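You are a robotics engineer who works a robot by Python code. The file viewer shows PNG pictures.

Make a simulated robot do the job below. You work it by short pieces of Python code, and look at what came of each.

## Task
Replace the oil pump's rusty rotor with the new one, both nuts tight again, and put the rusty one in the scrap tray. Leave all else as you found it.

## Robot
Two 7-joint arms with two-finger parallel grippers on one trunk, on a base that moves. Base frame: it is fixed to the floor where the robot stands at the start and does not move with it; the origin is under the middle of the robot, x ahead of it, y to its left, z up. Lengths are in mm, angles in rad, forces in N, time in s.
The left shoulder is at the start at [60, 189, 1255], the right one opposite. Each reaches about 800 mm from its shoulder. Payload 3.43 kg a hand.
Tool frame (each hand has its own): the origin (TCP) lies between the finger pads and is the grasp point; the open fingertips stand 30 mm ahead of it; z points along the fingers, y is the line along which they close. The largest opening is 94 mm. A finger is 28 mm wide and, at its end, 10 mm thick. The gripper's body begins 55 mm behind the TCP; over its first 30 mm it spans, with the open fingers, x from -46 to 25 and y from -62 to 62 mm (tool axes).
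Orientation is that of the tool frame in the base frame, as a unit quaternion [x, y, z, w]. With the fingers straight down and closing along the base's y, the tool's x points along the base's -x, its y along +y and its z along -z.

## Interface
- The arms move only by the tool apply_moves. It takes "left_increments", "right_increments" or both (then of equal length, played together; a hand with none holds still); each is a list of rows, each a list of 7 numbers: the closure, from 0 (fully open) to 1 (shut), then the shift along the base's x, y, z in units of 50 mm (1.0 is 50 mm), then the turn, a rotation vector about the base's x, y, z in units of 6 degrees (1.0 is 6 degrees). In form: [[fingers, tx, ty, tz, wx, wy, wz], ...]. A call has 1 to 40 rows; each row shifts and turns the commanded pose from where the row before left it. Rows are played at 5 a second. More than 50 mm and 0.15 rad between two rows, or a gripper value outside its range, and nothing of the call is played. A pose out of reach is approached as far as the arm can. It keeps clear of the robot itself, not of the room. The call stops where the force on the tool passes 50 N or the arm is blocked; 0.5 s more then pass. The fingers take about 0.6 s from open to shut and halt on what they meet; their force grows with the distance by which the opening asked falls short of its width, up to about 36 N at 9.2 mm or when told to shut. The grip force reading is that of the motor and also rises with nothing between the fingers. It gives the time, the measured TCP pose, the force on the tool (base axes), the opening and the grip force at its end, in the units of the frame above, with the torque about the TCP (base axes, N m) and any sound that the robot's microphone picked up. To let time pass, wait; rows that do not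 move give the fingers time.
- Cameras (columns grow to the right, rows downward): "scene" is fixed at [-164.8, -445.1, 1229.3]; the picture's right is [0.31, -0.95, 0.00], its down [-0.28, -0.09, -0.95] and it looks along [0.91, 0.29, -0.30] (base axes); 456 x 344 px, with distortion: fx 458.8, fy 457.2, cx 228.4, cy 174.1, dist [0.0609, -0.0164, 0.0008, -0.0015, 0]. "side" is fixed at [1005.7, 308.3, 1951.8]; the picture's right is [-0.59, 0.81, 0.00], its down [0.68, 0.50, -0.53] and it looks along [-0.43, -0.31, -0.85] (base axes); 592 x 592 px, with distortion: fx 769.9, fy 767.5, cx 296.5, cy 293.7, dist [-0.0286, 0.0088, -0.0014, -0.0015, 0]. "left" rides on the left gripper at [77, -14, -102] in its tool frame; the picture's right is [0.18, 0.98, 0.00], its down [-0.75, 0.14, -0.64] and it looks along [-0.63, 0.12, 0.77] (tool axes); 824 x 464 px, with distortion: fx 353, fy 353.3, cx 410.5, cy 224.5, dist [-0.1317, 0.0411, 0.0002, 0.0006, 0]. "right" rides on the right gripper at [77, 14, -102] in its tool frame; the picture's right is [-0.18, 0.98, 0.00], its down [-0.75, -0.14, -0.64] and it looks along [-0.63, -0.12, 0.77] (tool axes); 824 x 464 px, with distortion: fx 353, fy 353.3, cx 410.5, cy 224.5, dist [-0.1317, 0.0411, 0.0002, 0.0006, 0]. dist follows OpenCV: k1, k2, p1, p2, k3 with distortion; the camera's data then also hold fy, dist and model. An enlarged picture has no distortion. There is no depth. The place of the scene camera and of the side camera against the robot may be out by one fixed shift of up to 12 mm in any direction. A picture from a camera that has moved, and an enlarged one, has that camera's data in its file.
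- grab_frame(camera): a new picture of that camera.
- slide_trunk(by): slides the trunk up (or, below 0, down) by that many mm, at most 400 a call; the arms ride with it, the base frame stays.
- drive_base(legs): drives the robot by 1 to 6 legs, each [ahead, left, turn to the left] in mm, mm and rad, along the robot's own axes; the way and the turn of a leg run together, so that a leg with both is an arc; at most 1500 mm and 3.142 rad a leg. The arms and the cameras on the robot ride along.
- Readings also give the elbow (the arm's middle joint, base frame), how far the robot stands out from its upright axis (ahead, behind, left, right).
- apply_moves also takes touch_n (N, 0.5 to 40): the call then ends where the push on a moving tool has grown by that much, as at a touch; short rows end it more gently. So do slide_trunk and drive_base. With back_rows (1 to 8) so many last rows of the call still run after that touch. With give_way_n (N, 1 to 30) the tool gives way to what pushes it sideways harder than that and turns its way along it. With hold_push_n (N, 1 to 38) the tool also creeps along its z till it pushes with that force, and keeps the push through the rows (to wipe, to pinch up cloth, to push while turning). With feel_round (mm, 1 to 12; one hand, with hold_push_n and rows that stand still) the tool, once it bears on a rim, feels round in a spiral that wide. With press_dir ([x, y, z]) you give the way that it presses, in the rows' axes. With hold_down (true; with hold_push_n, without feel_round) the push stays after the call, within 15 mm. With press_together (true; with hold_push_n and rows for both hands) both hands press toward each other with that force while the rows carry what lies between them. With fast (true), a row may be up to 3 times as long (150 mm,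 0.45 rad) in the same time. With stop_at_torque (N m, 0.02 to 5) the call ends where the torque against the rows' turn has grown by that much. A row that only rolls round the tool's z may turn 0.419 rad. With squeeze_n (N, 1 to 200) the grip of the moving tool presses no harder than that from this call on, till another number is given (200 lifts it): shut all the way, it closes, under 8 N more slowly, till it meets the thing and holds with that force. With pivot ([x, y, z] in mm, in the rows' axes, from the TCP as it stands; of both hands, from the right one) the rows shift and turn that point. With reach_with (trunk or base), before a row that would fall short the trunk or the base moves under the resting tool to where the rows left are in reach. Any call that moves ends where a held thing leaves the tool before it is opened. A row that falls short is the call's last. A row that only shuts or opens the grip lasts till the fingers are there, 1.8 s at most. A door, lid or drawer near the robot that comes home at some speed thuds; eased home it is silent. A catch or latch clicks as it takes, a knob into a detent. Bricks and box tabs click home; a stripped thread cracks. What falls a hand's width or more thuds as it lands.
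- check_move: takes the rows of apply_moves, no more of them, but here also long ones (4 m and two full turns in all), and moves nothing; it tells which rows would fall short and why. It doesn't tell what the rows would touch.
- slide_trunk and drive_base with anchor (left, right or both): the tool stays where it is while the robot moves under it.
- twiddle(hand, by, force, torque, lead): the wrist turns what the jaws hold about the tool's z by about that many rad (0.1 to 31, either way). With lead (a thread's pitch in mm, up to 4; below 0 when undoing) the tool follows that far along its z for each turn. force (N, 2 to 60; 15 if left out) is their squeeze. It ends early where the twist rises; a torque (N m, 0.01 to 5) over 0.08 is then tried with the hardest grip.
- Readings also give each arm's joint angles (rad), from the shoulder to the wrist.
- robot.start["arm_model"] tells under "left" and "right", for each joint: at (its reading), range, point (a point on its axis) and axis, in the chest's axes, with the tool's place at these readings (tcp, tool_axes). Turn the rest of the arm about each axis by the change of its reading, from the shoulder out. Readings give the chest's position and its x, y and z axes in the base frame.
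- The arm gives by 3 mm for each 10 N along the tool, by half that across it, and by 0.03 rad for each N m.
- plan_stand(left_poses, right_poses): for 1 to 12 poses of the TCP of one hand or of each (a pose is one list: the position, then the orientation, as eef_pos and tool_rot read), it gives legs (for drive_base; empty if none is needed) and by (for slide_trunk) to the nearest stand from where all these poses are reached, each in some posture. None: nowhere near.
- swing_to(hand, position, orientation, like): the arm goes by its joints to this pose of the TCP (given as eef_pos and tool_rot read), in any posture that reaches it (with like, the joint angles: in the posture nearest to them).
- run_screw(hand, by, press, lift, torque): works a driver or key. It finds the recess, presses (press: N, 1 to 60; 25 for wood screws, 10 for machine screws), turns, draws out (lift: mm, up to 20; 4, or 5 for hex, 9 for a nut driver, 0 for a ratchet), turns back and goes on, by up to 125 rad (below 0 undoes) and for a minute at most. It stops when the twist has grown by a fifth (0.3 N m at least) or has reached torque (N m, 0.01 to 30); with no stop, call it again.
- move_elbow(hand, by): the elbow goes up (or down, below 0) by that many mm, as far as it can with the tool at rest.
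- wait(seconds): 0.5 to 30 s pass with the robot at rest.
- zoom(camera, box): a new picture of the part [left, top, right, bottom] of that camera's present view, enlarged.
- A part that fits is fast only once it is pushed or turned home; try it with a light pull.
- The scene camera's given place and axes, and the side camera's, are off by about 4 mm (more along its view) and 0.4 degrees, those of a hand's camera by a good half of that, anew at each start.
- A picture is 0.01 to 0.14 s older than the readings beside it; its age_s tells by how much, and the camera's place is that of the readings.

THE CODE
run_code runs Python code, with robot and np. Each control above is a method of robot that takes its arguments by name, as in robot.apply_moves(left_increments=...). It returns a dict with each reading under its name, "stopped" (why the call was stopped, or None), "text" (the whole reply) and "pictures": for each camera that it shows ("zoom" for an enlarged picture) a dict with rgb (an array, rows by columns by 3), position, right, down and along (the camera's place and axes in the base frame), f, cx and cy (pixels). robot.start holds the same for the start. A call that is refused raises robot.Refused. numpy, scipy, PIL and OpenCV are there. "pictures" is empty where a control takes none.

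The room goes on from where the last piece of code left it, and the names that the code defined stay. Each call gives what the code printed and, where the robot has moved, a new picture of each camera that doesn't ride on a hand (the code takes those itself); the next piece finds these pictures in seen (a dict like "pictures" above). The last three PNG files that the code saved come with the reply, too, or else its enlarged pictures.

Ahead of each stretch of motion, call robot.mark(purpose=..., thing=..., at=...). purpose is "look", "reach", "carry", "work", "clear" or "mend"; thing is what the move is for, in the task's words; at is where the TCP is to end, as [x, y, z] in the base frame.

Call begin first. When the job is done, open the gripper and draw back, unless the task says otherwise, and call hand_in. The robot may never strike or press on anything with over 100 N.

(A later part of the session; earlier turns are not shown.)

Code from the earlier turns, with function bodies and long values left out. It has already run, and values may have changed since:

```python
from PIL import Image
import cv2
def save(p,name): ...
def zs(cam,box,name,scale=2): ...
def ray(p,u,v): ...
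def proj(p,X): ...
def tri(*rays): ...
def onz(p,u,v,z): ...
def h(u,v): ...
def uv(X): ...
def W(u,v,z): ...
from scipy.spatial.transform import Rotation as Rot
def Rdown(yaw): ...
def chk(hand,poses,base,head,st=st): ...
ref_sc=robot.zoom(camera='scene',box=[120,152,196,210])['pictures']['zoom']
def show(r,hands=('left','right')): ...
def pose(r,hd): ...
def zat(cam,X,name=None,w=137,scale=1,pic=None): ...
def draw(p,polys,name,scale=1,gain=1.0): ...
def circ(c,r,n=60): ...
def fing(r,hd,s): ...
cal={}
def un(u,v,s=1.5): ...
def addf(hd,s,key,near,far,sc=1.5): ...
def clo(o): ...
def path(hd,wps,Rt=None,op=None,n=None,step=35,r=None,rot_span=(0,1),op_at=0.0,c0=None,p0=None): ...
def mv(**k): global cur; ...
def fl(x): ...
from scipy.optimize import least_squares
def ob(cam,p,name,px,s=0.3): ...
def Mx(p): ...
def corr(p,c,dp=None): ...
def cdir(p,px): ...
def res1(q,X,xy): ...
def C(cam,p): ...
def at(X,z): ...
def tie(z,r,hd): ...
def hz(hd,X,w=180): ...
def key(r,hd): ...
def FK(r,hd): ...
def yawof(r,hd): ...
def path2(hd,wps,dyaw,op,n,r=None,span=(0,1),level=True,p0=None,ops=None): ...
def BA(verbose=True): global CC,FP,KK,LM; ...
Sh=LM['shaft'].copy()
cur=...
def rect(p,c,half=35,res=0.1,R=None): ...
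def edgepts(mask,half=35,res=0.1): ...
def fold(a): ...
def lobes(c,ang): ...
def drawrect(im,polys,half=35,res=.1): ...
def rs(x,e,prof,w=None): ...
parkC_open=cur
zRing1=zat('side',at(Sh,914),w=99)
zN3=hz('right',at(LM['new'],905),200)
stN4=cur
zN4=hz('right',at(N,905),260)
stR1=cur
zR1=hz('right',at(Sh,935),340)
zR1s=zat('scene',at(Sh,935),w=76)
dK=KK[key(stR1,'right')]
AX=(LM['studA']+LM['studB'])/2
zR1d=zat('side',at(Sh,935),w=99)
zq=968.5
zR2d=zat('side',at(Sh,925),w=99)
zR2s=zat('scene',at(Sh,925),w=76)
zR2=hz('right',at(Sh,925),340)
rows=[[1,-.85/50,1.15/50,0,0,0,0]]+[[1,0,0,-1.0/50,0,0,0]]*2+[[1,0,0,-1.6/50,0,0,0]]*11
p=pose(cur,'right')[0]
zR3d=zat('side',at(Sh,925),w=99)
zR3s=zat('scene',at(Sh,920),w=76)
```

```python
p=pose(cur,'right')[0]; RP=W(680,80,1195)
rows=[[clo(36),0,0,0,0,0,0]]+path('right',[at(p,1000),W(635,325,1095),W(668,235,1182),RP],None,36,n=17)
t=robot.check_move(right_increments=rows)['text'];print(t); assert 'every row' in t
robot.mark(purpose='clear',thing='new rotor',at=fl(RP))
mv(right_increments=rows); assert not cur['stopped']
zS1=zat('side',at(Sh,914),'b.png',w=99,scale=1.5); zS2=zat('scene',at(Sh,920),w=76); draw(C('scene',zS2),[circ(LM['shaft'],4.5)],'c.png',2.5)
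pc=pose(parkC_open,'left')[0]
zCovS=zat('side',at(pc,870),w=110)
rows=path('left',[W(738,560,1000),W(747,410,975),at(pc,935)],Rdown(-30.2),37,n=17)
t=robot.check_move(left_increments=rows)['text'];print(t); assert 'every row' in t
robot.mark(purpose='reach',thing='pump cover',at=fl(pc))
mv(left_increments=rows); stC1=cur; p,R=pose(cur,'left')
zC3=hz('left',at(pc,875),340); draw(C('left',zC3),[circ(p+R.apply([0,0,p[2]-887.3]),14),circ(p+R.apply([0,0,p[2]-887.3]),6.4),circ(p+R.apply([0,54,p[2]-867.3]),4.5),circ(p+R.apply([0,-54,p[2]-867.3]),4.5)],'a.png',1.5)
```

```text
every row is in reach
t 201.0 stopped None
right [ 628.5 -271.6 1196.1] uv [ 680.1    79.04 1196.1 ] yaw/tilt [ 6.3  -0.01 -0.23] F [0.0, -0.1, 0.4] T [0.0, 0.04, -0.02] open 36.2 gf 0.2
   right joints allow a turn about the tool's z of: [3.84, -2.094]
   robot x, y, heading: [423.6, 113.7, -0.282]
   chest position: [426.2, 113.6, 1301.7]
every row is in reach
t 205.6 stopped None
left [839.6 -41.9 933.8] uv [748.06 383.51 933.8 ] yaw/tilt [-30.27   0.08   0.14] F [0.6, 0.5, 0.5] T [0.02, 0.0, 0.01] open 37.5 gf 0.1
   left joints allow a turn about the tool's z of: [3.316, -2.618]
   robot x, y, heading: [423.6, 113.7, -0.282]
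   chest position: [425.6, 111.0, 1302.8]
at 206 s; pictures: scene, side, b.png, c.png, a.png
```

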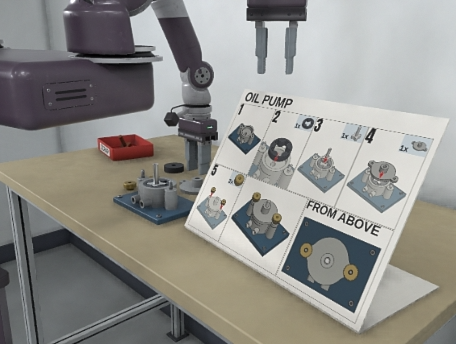

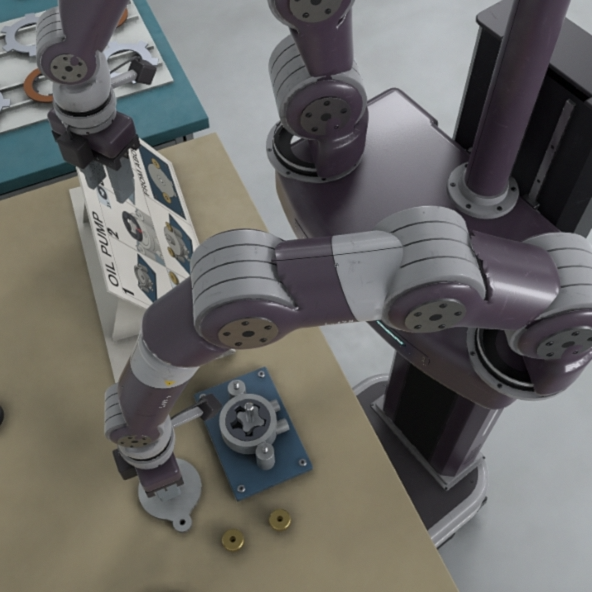

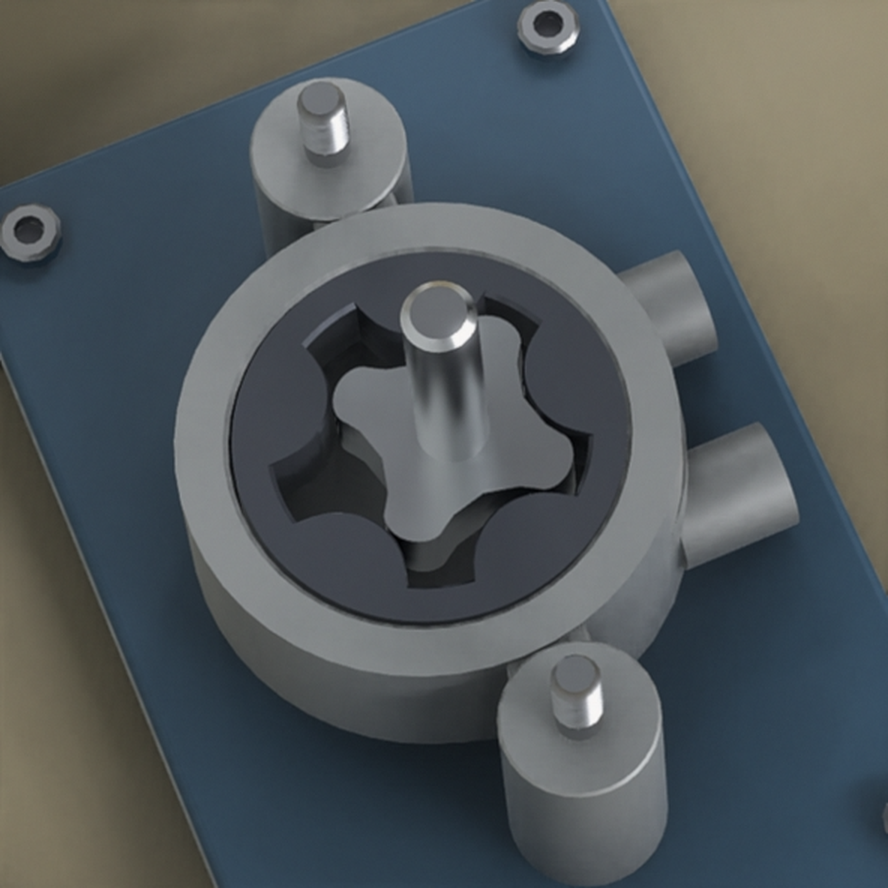

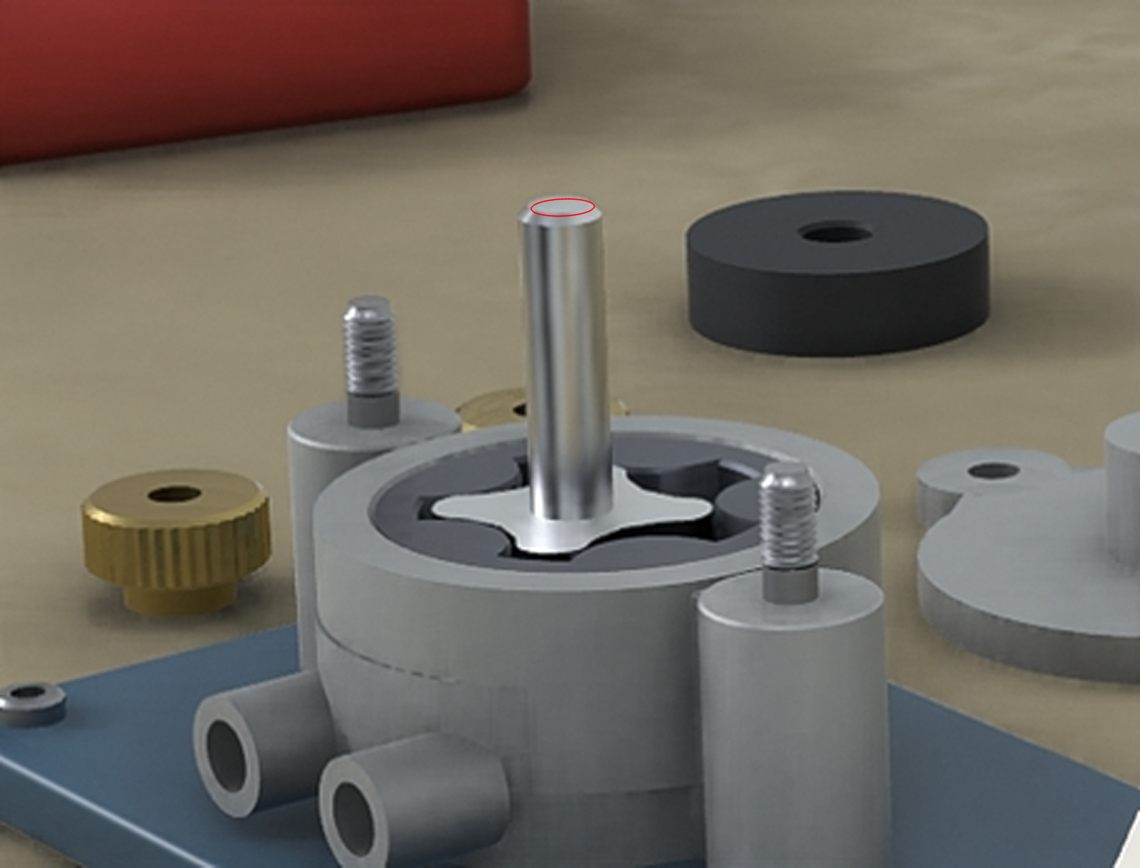

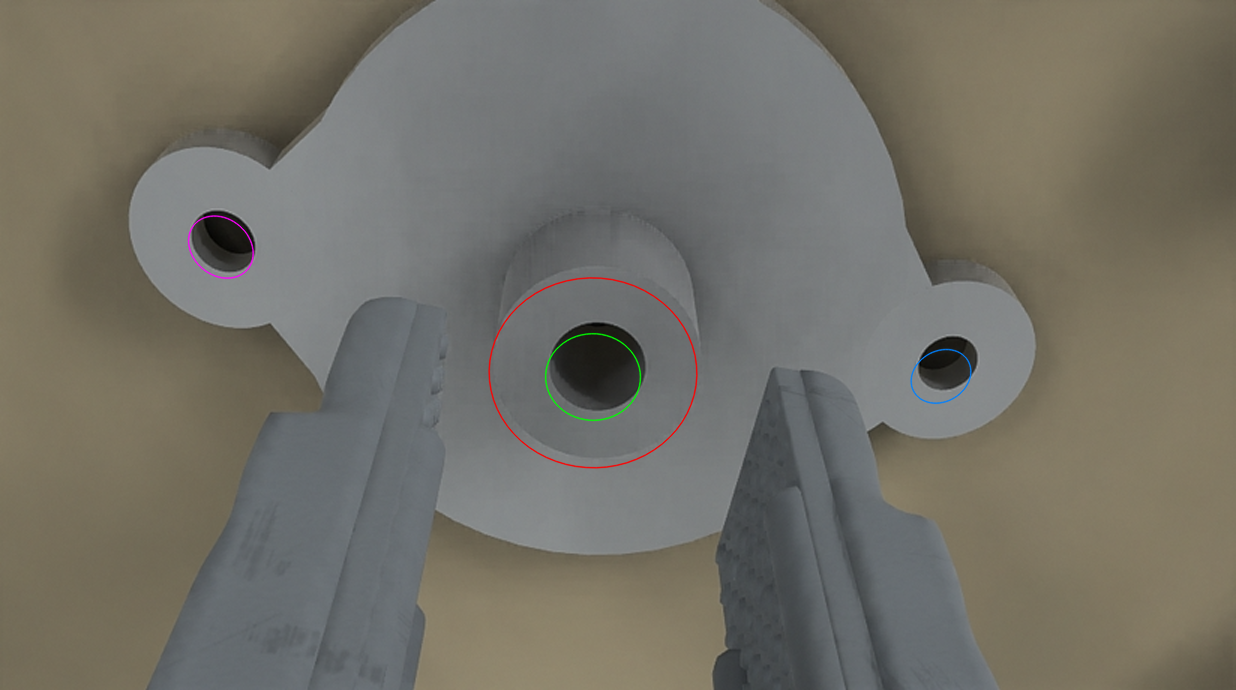

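```python
COV=np.array([[0,-53.9,8],[0,53.9,8],[0,0,28.]])
def fitcov(pic,pxs,x0):
    f=lambda x:(proj(pic,x[:3]+Rot.from_euler('z',x[3],degrees=True).apply(COV))-np.array(pxs)).ravel()
    s=least_squares(f,x0); return s.x,s.fun
x,e=fitcov(C('left',zC3),[un(223.5,241),un(947.5,363),un(598,366)],[*at(pc,859.3),-30]); print(x,e,uv(x[:3]-p))
tg=x[:3]+[0,0,41]; assert np.linalg.norm(tg-pc)<4
mv(left_increments=path('left',[tg],None,37,n=4)+[[1,0,0,0,0,0,0]],squeeze_n=30); stC2=cur
assert 25<cur['left_opening']<29.5 and not cur['stopped']
p,R=pose(cur,'left')
rows=path('left',[at(p,935),W(722,378,988),W(660,361,1012),W(612,351,1009),at(AX,1004)],Rdown(-30.2),0,n=14)
print(np.array([uv(x) for x in p+np.cumsum(np.array(rows)[:,1:4]*50,0)]))
t=robot.check_move(left_increments=rows)['text'];print(t); assert 'every row' in t
zC4=hz('left',p-[0,0,25],360); draw(C('left',zC4),[circ(p+R.apply([0,0,13]),6.4),circ(p+R.apply([0,54,33]),4.5),circ(p+R.apply([0,-54,33]),4.5)],'a.png',1.5)
```

```text
[838.23 -40.56 859.32 -29.6 ] [ 0.09 -0.19  0.03 -0.2  -0.11  0.35] [ -1.85   0.48 -74.48]
t 207.7 stopped None
left [838.7 -41.2 901.8] uv [746.94 383.67 901.8 ] yaw/tilt [-30.27   0.16   0.28] F [-1.3, 0.4, 3.3] T [-0.06, -0.02, 0.01] open 27.2 gf 28.7
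   left joints allow a turn about the tool's z of: [3.316, -2.618]
   robot x, y, heading: [423.6, 113.7, -0.282]
   chest position: [425.5, 111.0, 1302.9]
[[ 746.94  383.67  905.08]
 [ 746.94  383.67  914.15]
 [ 746.94  383.67  927.73]
 [ 745.85  383.43  944.81]
 [ 738.29  381.77  965.5 ]
 [ 725.77  378.9   984.2 ]
 [ 710.24  374.86  996.42]
 [ 688.74  368.72 1006.43]
 [ 666.4   362.61 1011.66]
 [ 646.51  357.91 1011.82]
 [ 628.65  354.2  1010.93]
 [ 615.76  351.7  1009.58]
 [ 608.61  350.4  1006.57]
 [ 606.35  350.01 1004.  ]]
every row is in reach
at 208 s; pictures: scene, side, a.png
```

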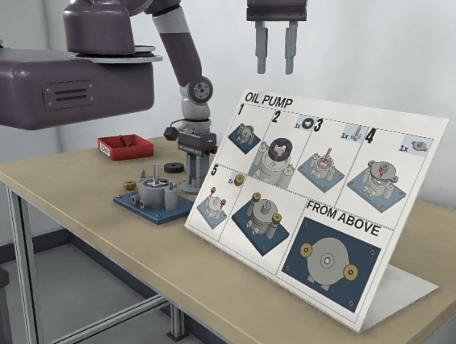

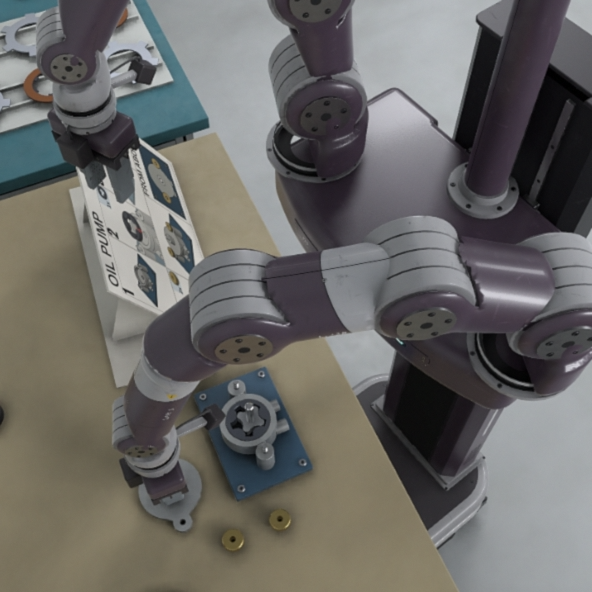

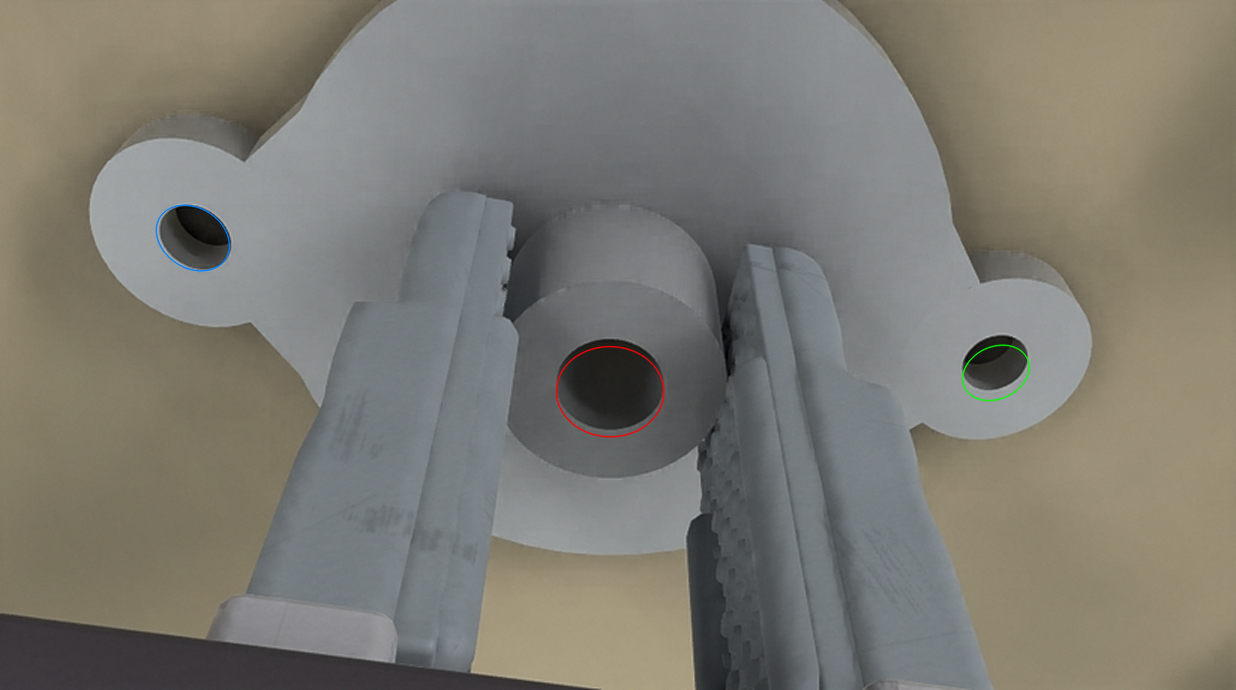

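```python
x,e=fitcov(C('left',zC4),[un(194.5,236.5),un(995.5,362),un(610,384)],[*at(pc,859.3),-30]); p,R=pose(cur,'left')
covT=R.inv().apply(x[:3]-p); covY=x[3]-yawof(cur,'left'); print(x,e,covT,covY)
YS=np.degrees(np.arctan2(*(LM['studA']-LM['studB'])[1::-1]))-90; print(YS)
Rt=Rdown(YS-covY); tg=at(AX,964)-Rt.apply(covT); print(tg); assert np.linalg.norm(tg-at(AX,1005.5))<2.5
rows=path('left',[at(p,935),W(722,378,988),W(660,361,1013),W(612,351,1011),tg],Rt,0,n=14)
robot.mark(purpose='carry',thing='pump cover',at=fl(at(AX,955.5)))
mv(left_increments=rows); stC3=cur; print(cur['left_joint angles'])
p,R=pose(cur,'left'); cb=p+R.apply(covT)
def covpolys(c,yaw):
    Q=c+Rot.from_euler('z',yaw,degrees=True).apply(COV)
    return [circ(Q[0],4.5),circ(Q[1],4.5),circ(Q[2],14),circ(Q[0],13),circ(Q[1],13)]
zC5=hz('left',at(AX,950),420); draw(C('left',zC5),covpolys(at(AX,cb[2]),YS)[:3]+[circ(LM['studB'],3),circ(LM['s2'],2.3),circ(LM['s1'],2.3),circ(LM['parkA'],4.4),circ(LM['parkB'],4.4),circ(at(LM['studB'],913.8),13),circ(at(LM['studA'],913.8),13)],'a.png',2)
zC5d=zat('side',at(AX,950),w=120); draw(C('side',zC5d),covpolys(at(AX,cb[2]),YS),'b.png',2.2,1.3)
zC5s=zat('scene',at(AX,950),w=76); draw(C('scene',zC5s),covpolys(at(AX,cb[2]),YS),'c.png',3)
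```

```text
[838.12 -40.86 859.93 -29.61] [-0.11 -0.04 -0.16 -0.13  0.24  0.16] [ 0.47 -0.11 41.88] 0.6576896323690455
-29.802797414906877
[ 700.59   -0.2  1005.88]
t 210.8 stopped None
left [ 701.7   -0.  1005. ] uv [ 607.69  350.85 1005.  ] yaw/tilt [-30.27  -0.03   0.11] F [0.3, 0.2, -1.7] T [-0.03, -0.02, -0.02] open 27.2 gf 28.6
   left joints allow a turn about the tool's z of: [3.491, -2.443]
   robot x, y, heading: [423.6, 113.7, -0.282]
   chest position: [425.2, 111.0, 1303.1]
[-0.749, 0.674, 0.382, 1.96, -0.014, 0.126, 0.517]
at 211 s; pictures: scene, side, a.png, b.png, c.png
```

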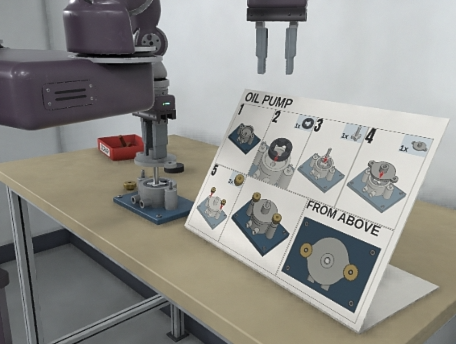

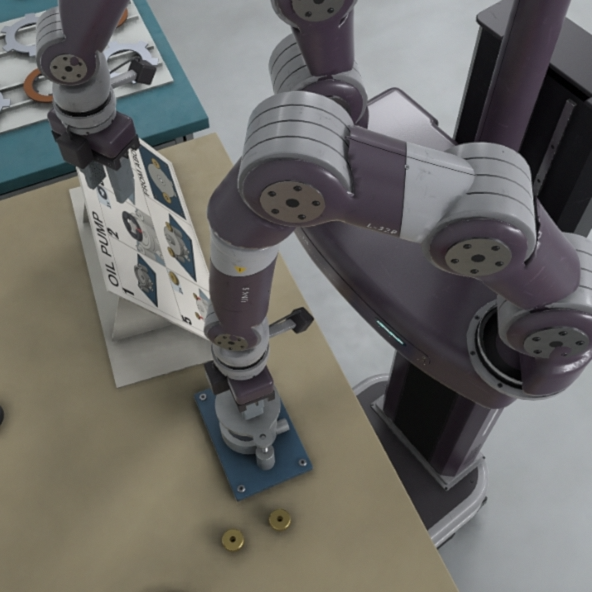

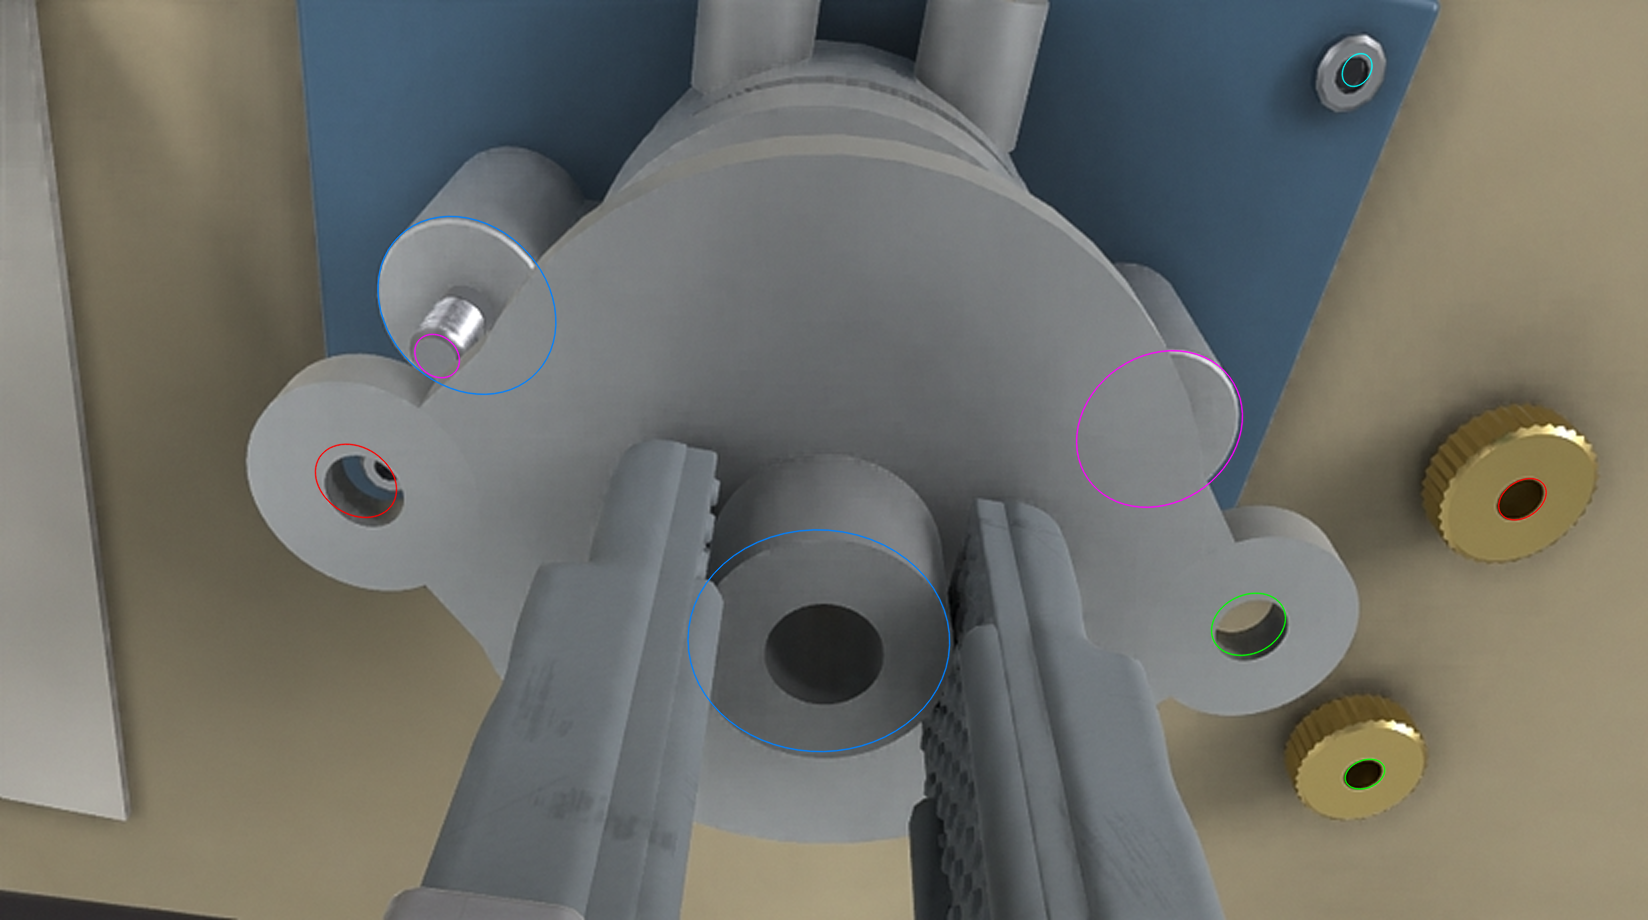

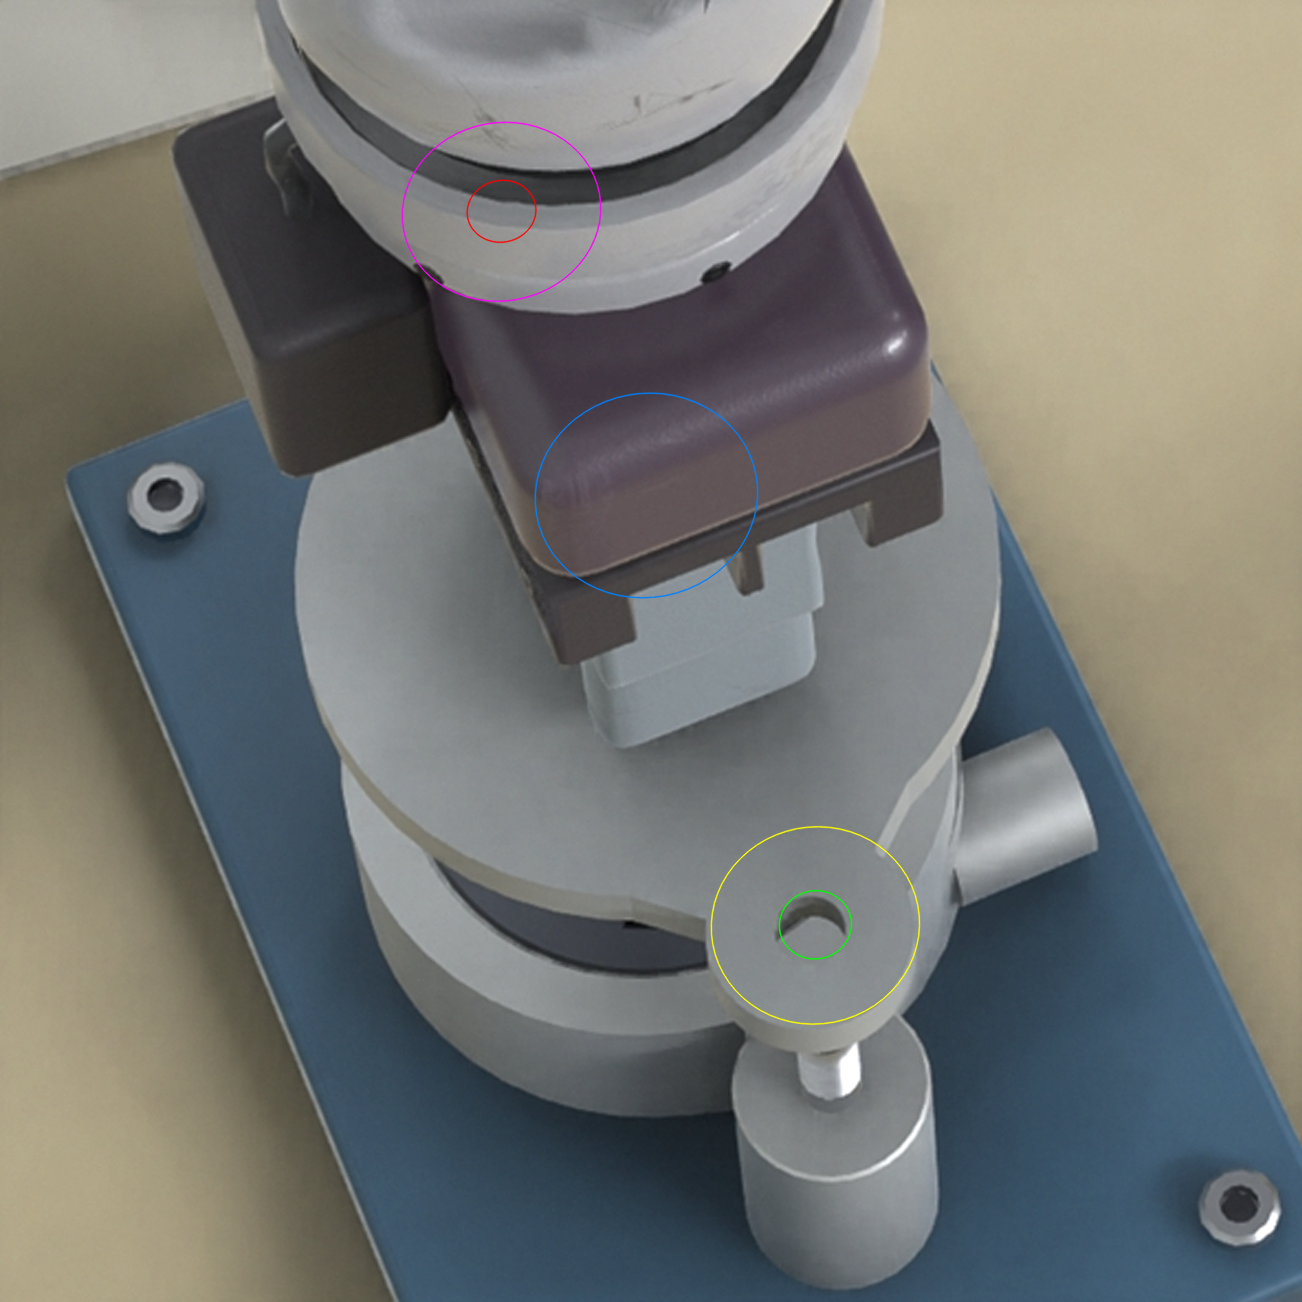

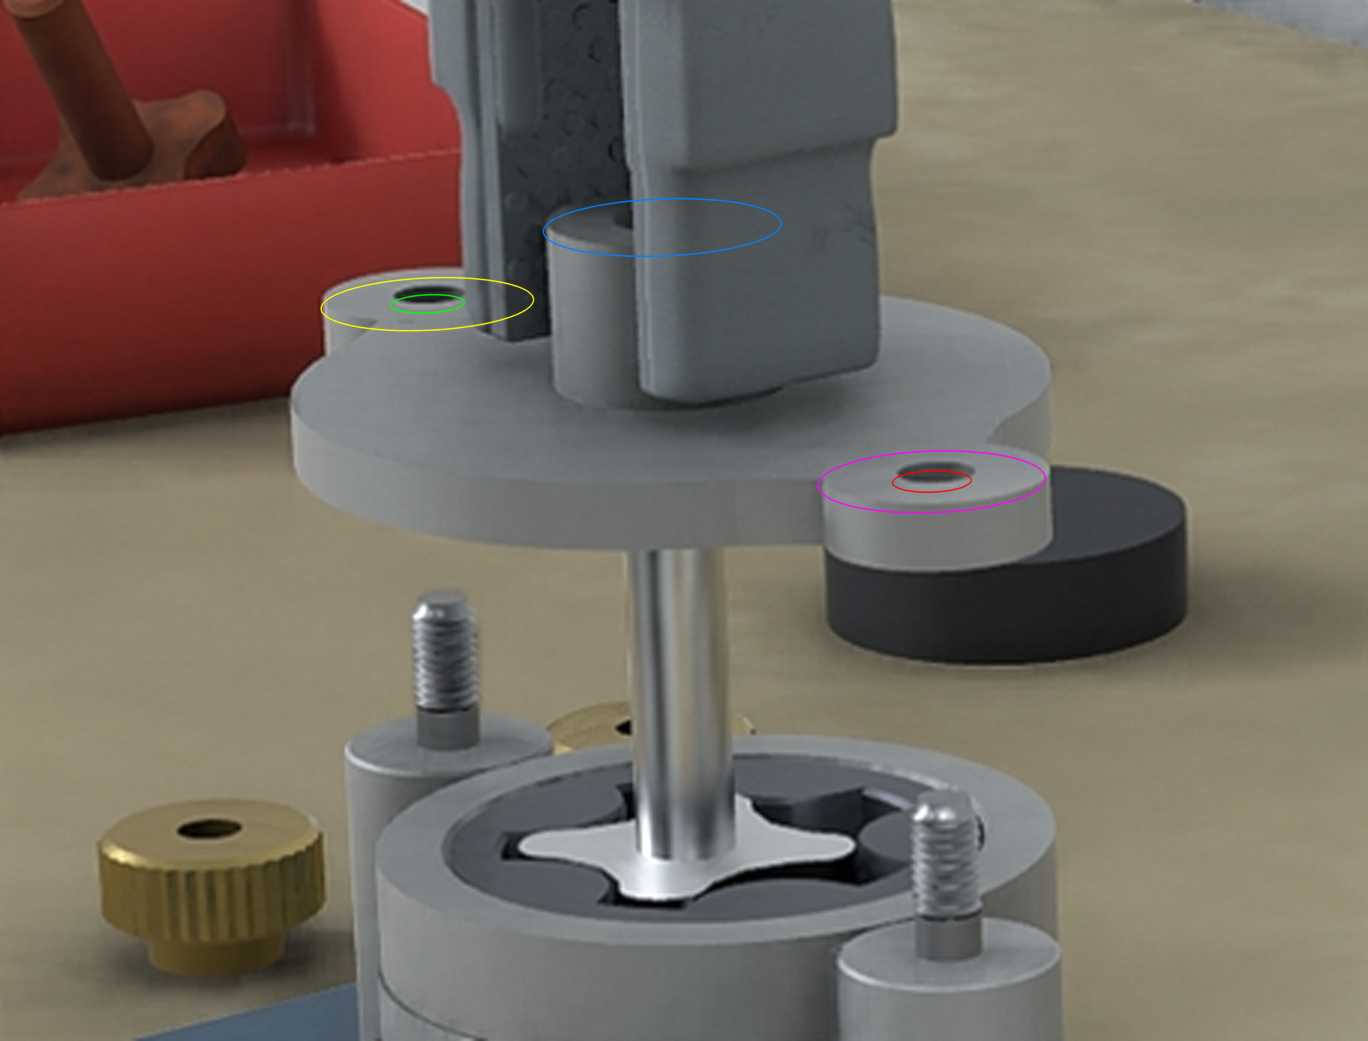

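```python
def fitcov2(obs,x0):
    def f(x):
        Q=x[:3]+Rot.from_euler('z',x[3],degrees=True).apply(COV)
        return np.concatenate([(proj(pic,Q[i])-np.array(px))*w for pic,i,px,w in obs])
    s=least_squares(f,x0); return s.x,s.fun
x,e=fitcov2([(C('left',zC5),0,un(364,490.5,2),.3),(C('left',zC5),1,un(1252,629,2),.3),(C('left',zC5),2,un(824,654,2),.3),(C('side',zC5d),1,un(812,928,2.2),1),(C('scene',zC5s),1,un(429,294,3),1),(C('scene',zC5s),0,un(936,472,3),1)],[*at(AX,964),-30])
d=(AX-x[:3])[:2]; dy=YS-x[3]; print(x,e,d,dy); assert np.linalg.norm(d)<2 and abs(dy)<1
robot.mark(purpose='work',thing='pump cover',at=fl(at(AX,955.5)))
rows=[[1,float(d[0]/50),float(d[1]/50),-1.5/50,0,0,float(dy/6)]]+[[1,0,0,-dz/50,0,0,0] for dz in [1.8,1.8,1.8,2,3,4,4,4,3.5]]
mv(left_increments=rows,touch_n=5); stC4=cur; print(cur['left_joint angles'])
p,R=pose(cur,'left'); cb=p+R.apply(covT)
zC6=hz('left',at(AX,935),380); draw(C('left',zC6),covpolys(at(AX,cb[2]),YS)[:3]+[circ(LM['studB'],3),circ(LM['s1'],2.3),circ(LM['parkA'],4.4),circ(at(LM['studB'],913.8),13),circ(at(LM['studA'],913.8),13)],'a.png',2)
zC6d=zat('side',at(AX,935),w=120); draw(C('side',zC6d),covpolys(at(AX,cb[2]),YS),'b.png',2.2,1.3)
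zC6s=zat('scene',at(AX,935),w=76); draw(C('scene',zC6s),covpolys(at(AX,cb[2]),YS),'c.png',3)
```

```text
[701.11   0.08 963.89 -29.6 ] [-0.64  0.34  0.02  0.52 -0.19  0.67  0.05  0.03 -0.24  0.54 -0.33 -0.02] [-0.99 -0.14] -0.20052744837154535
t 213.2 stopped None
left [700.9  -0.1 978.4] uv [607.05 350.36 978.4 ] yaw/tilt [-30.85  -0.08  -0.14] F [-0.4, 0.0, -1.9] T [-0.01, 0.01, -0.01] open 27.2 gf 28.2
   left joints allow a turn about the tool's z of: [4.712, -2.443]
   robot x, y, heading: [423.6, 113.7, -0.282]
   chest position: [425.2, 111.0, 1303.1]
[-0.749, 0.75, 0.41, 1.913, 0.005, 0.063, 0.489]
at 213 s; pictures: scene, side, a.png, b.png, c.png
```

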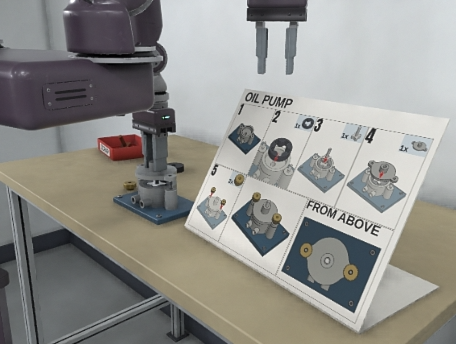

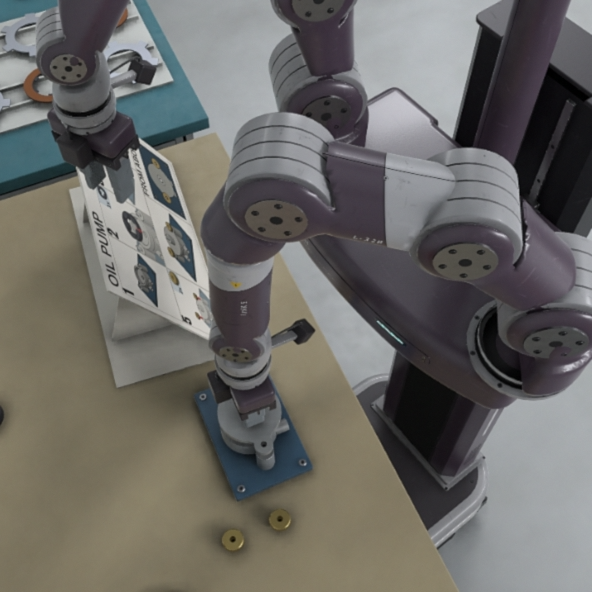

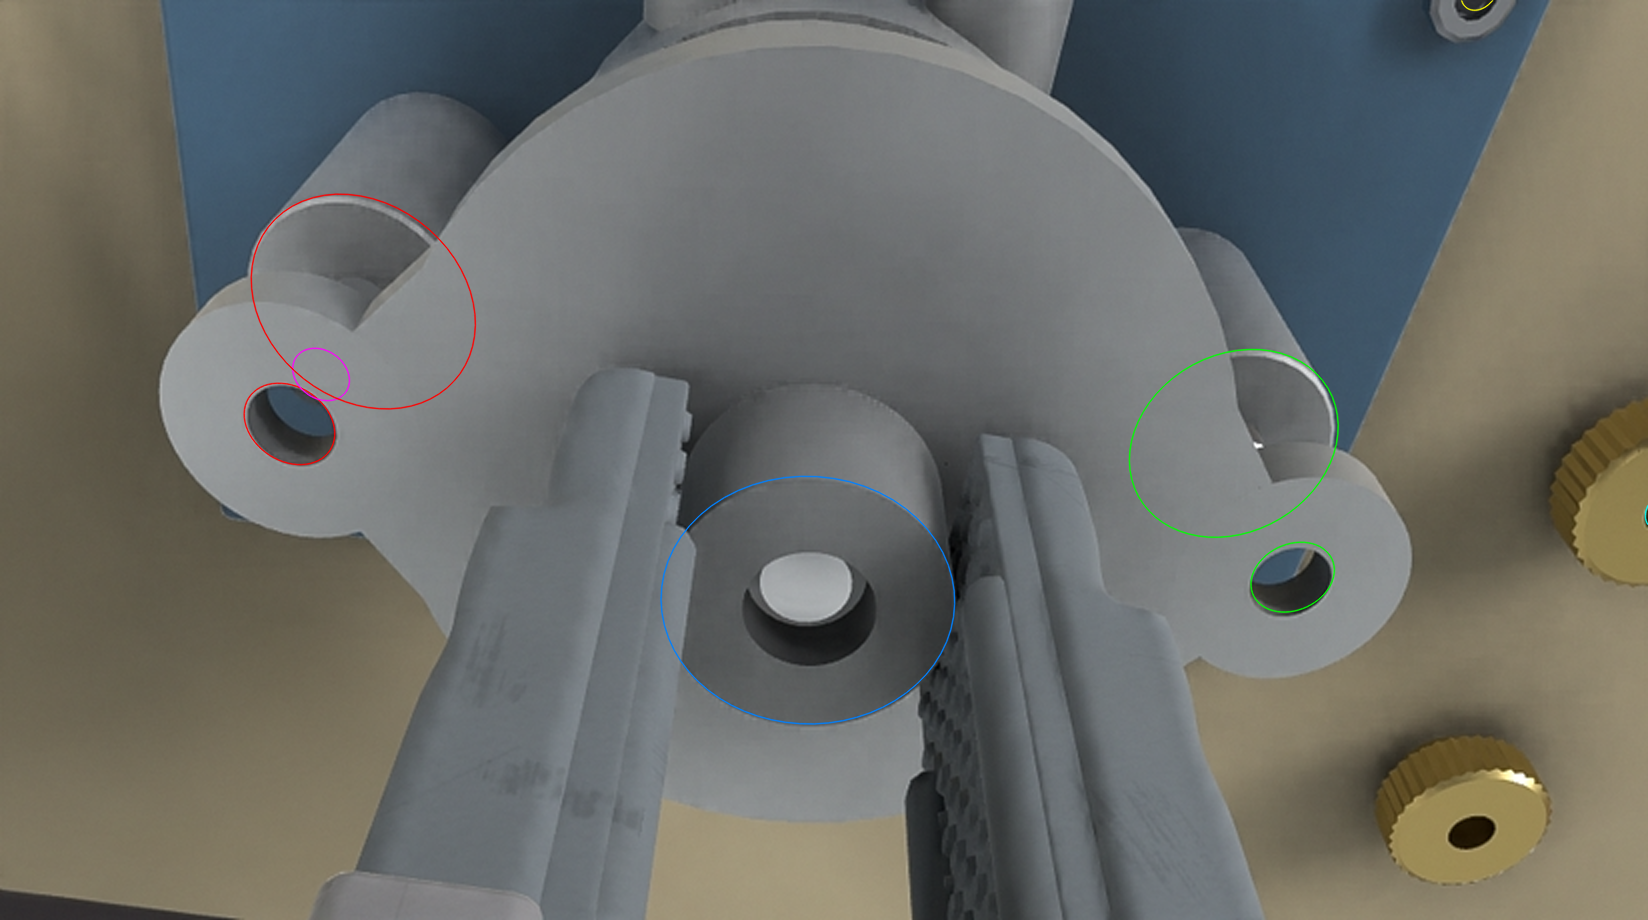

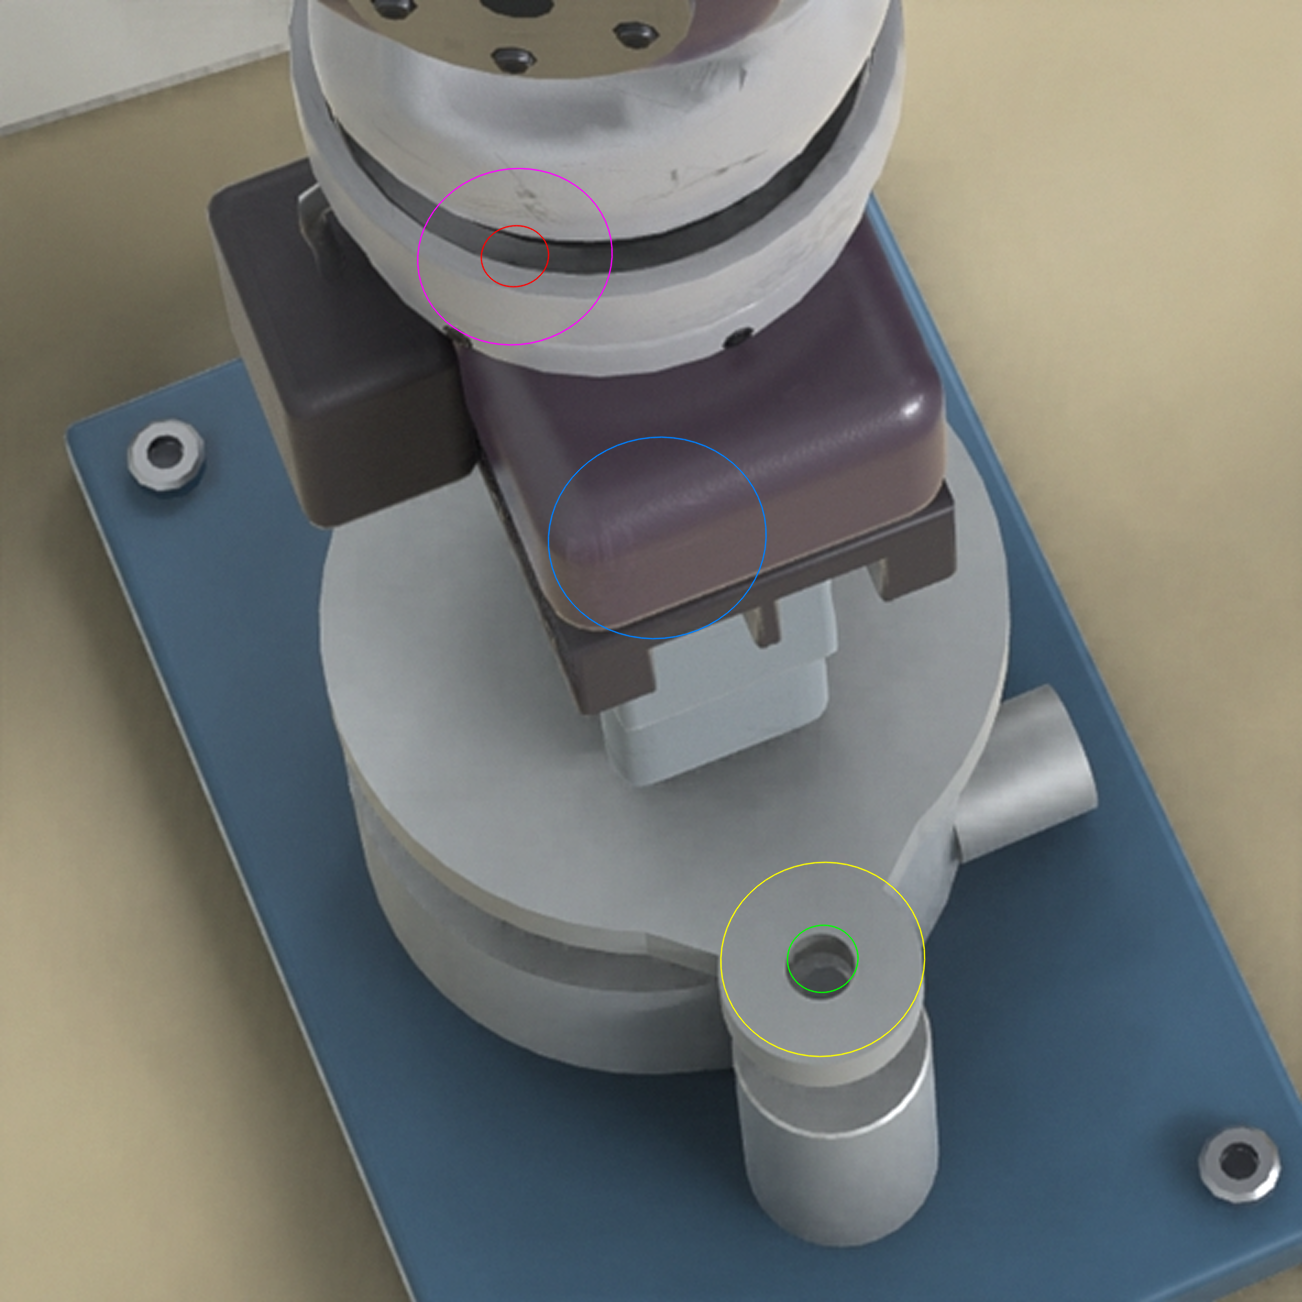

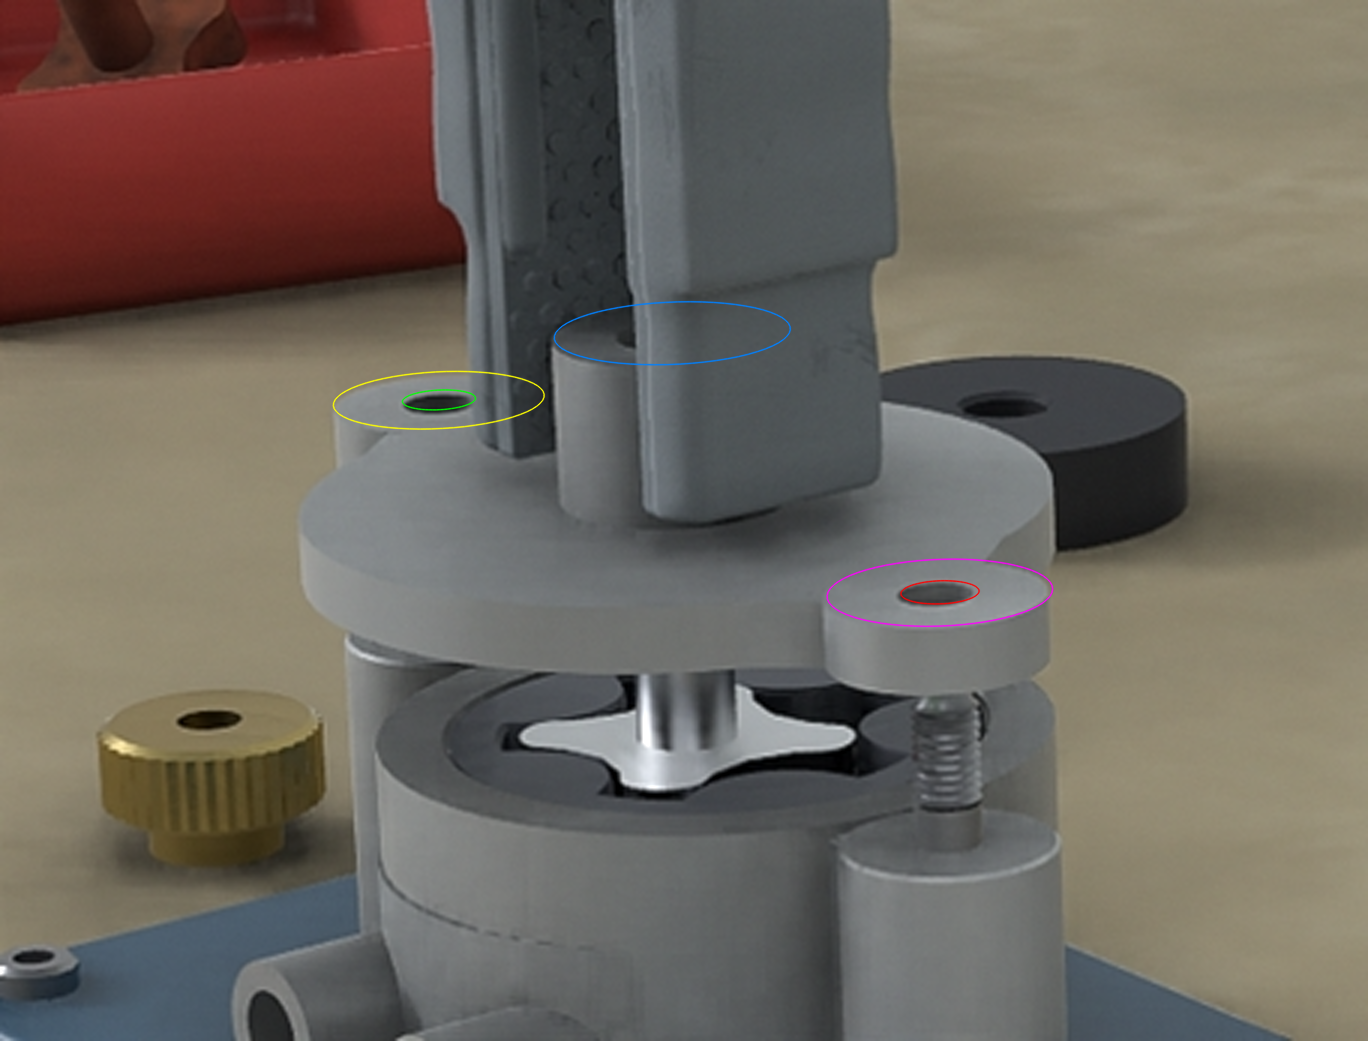

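```python
rows=[[1,-.4/50,-.35/50,-1.5/50,0,0,0]]+[[1,0,0,-dz/50,0,0,0] for dz in [1.8,1.8,2,3,3,3,2.5,1.6,1.4,1.4,1.4,1.4,1.4,1.4]]
mv(left_increments=rows,touch_n=7); stC5=cur; print(cur['left_joint angles'])
zC7=hz('left',at(AX,935),340); save(zC7,'a.png')
zC7s=robot.zoom(camera='scene',box=[120,152,196,210])['pictures']['zoom']
Image.fromarray(cv2.resize(np.hstack([ref_sc['rgb'][40:300,70:370],zC7s['rgb'][40:300,70:370]]),None,fx=2.6,fy=2.6,interpolation=cv2.INTER_CUBIC)).save('b.png')
```

```text
t 216.5 stopped stopped in row 14 (left hand): the force on the tool changed by as much as was asked; the commanded pose now lies on the row's line, as far along as the tool got
left [699.5   0.3 956.6] uv [605.63 350.01 956.6 ] yaw/tilt [-30.63  -0.19  -0.17] F [-0.4, -1.0, -0.3] T [0.03, -0.03, 0.03] open 27.2 gf 27.6
   left joints allow a turn about the tool's z of: [6.283, -5.236]
   robot x, y, heading: [423.6, 113.7, -0.282]
   chest position: [424.3, 111.3, 1302.4]
   stopped in row 14 (left hand): the force on the tool changed by as much as was asked; the commanded pose now lies on the row's line, as far along as the tool got
[-0.749, 0.813, 0.428, 1.866, 0.003, 0.028, 0.492]
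at 217 s; pictures: scene, side, a.png, b.png
```

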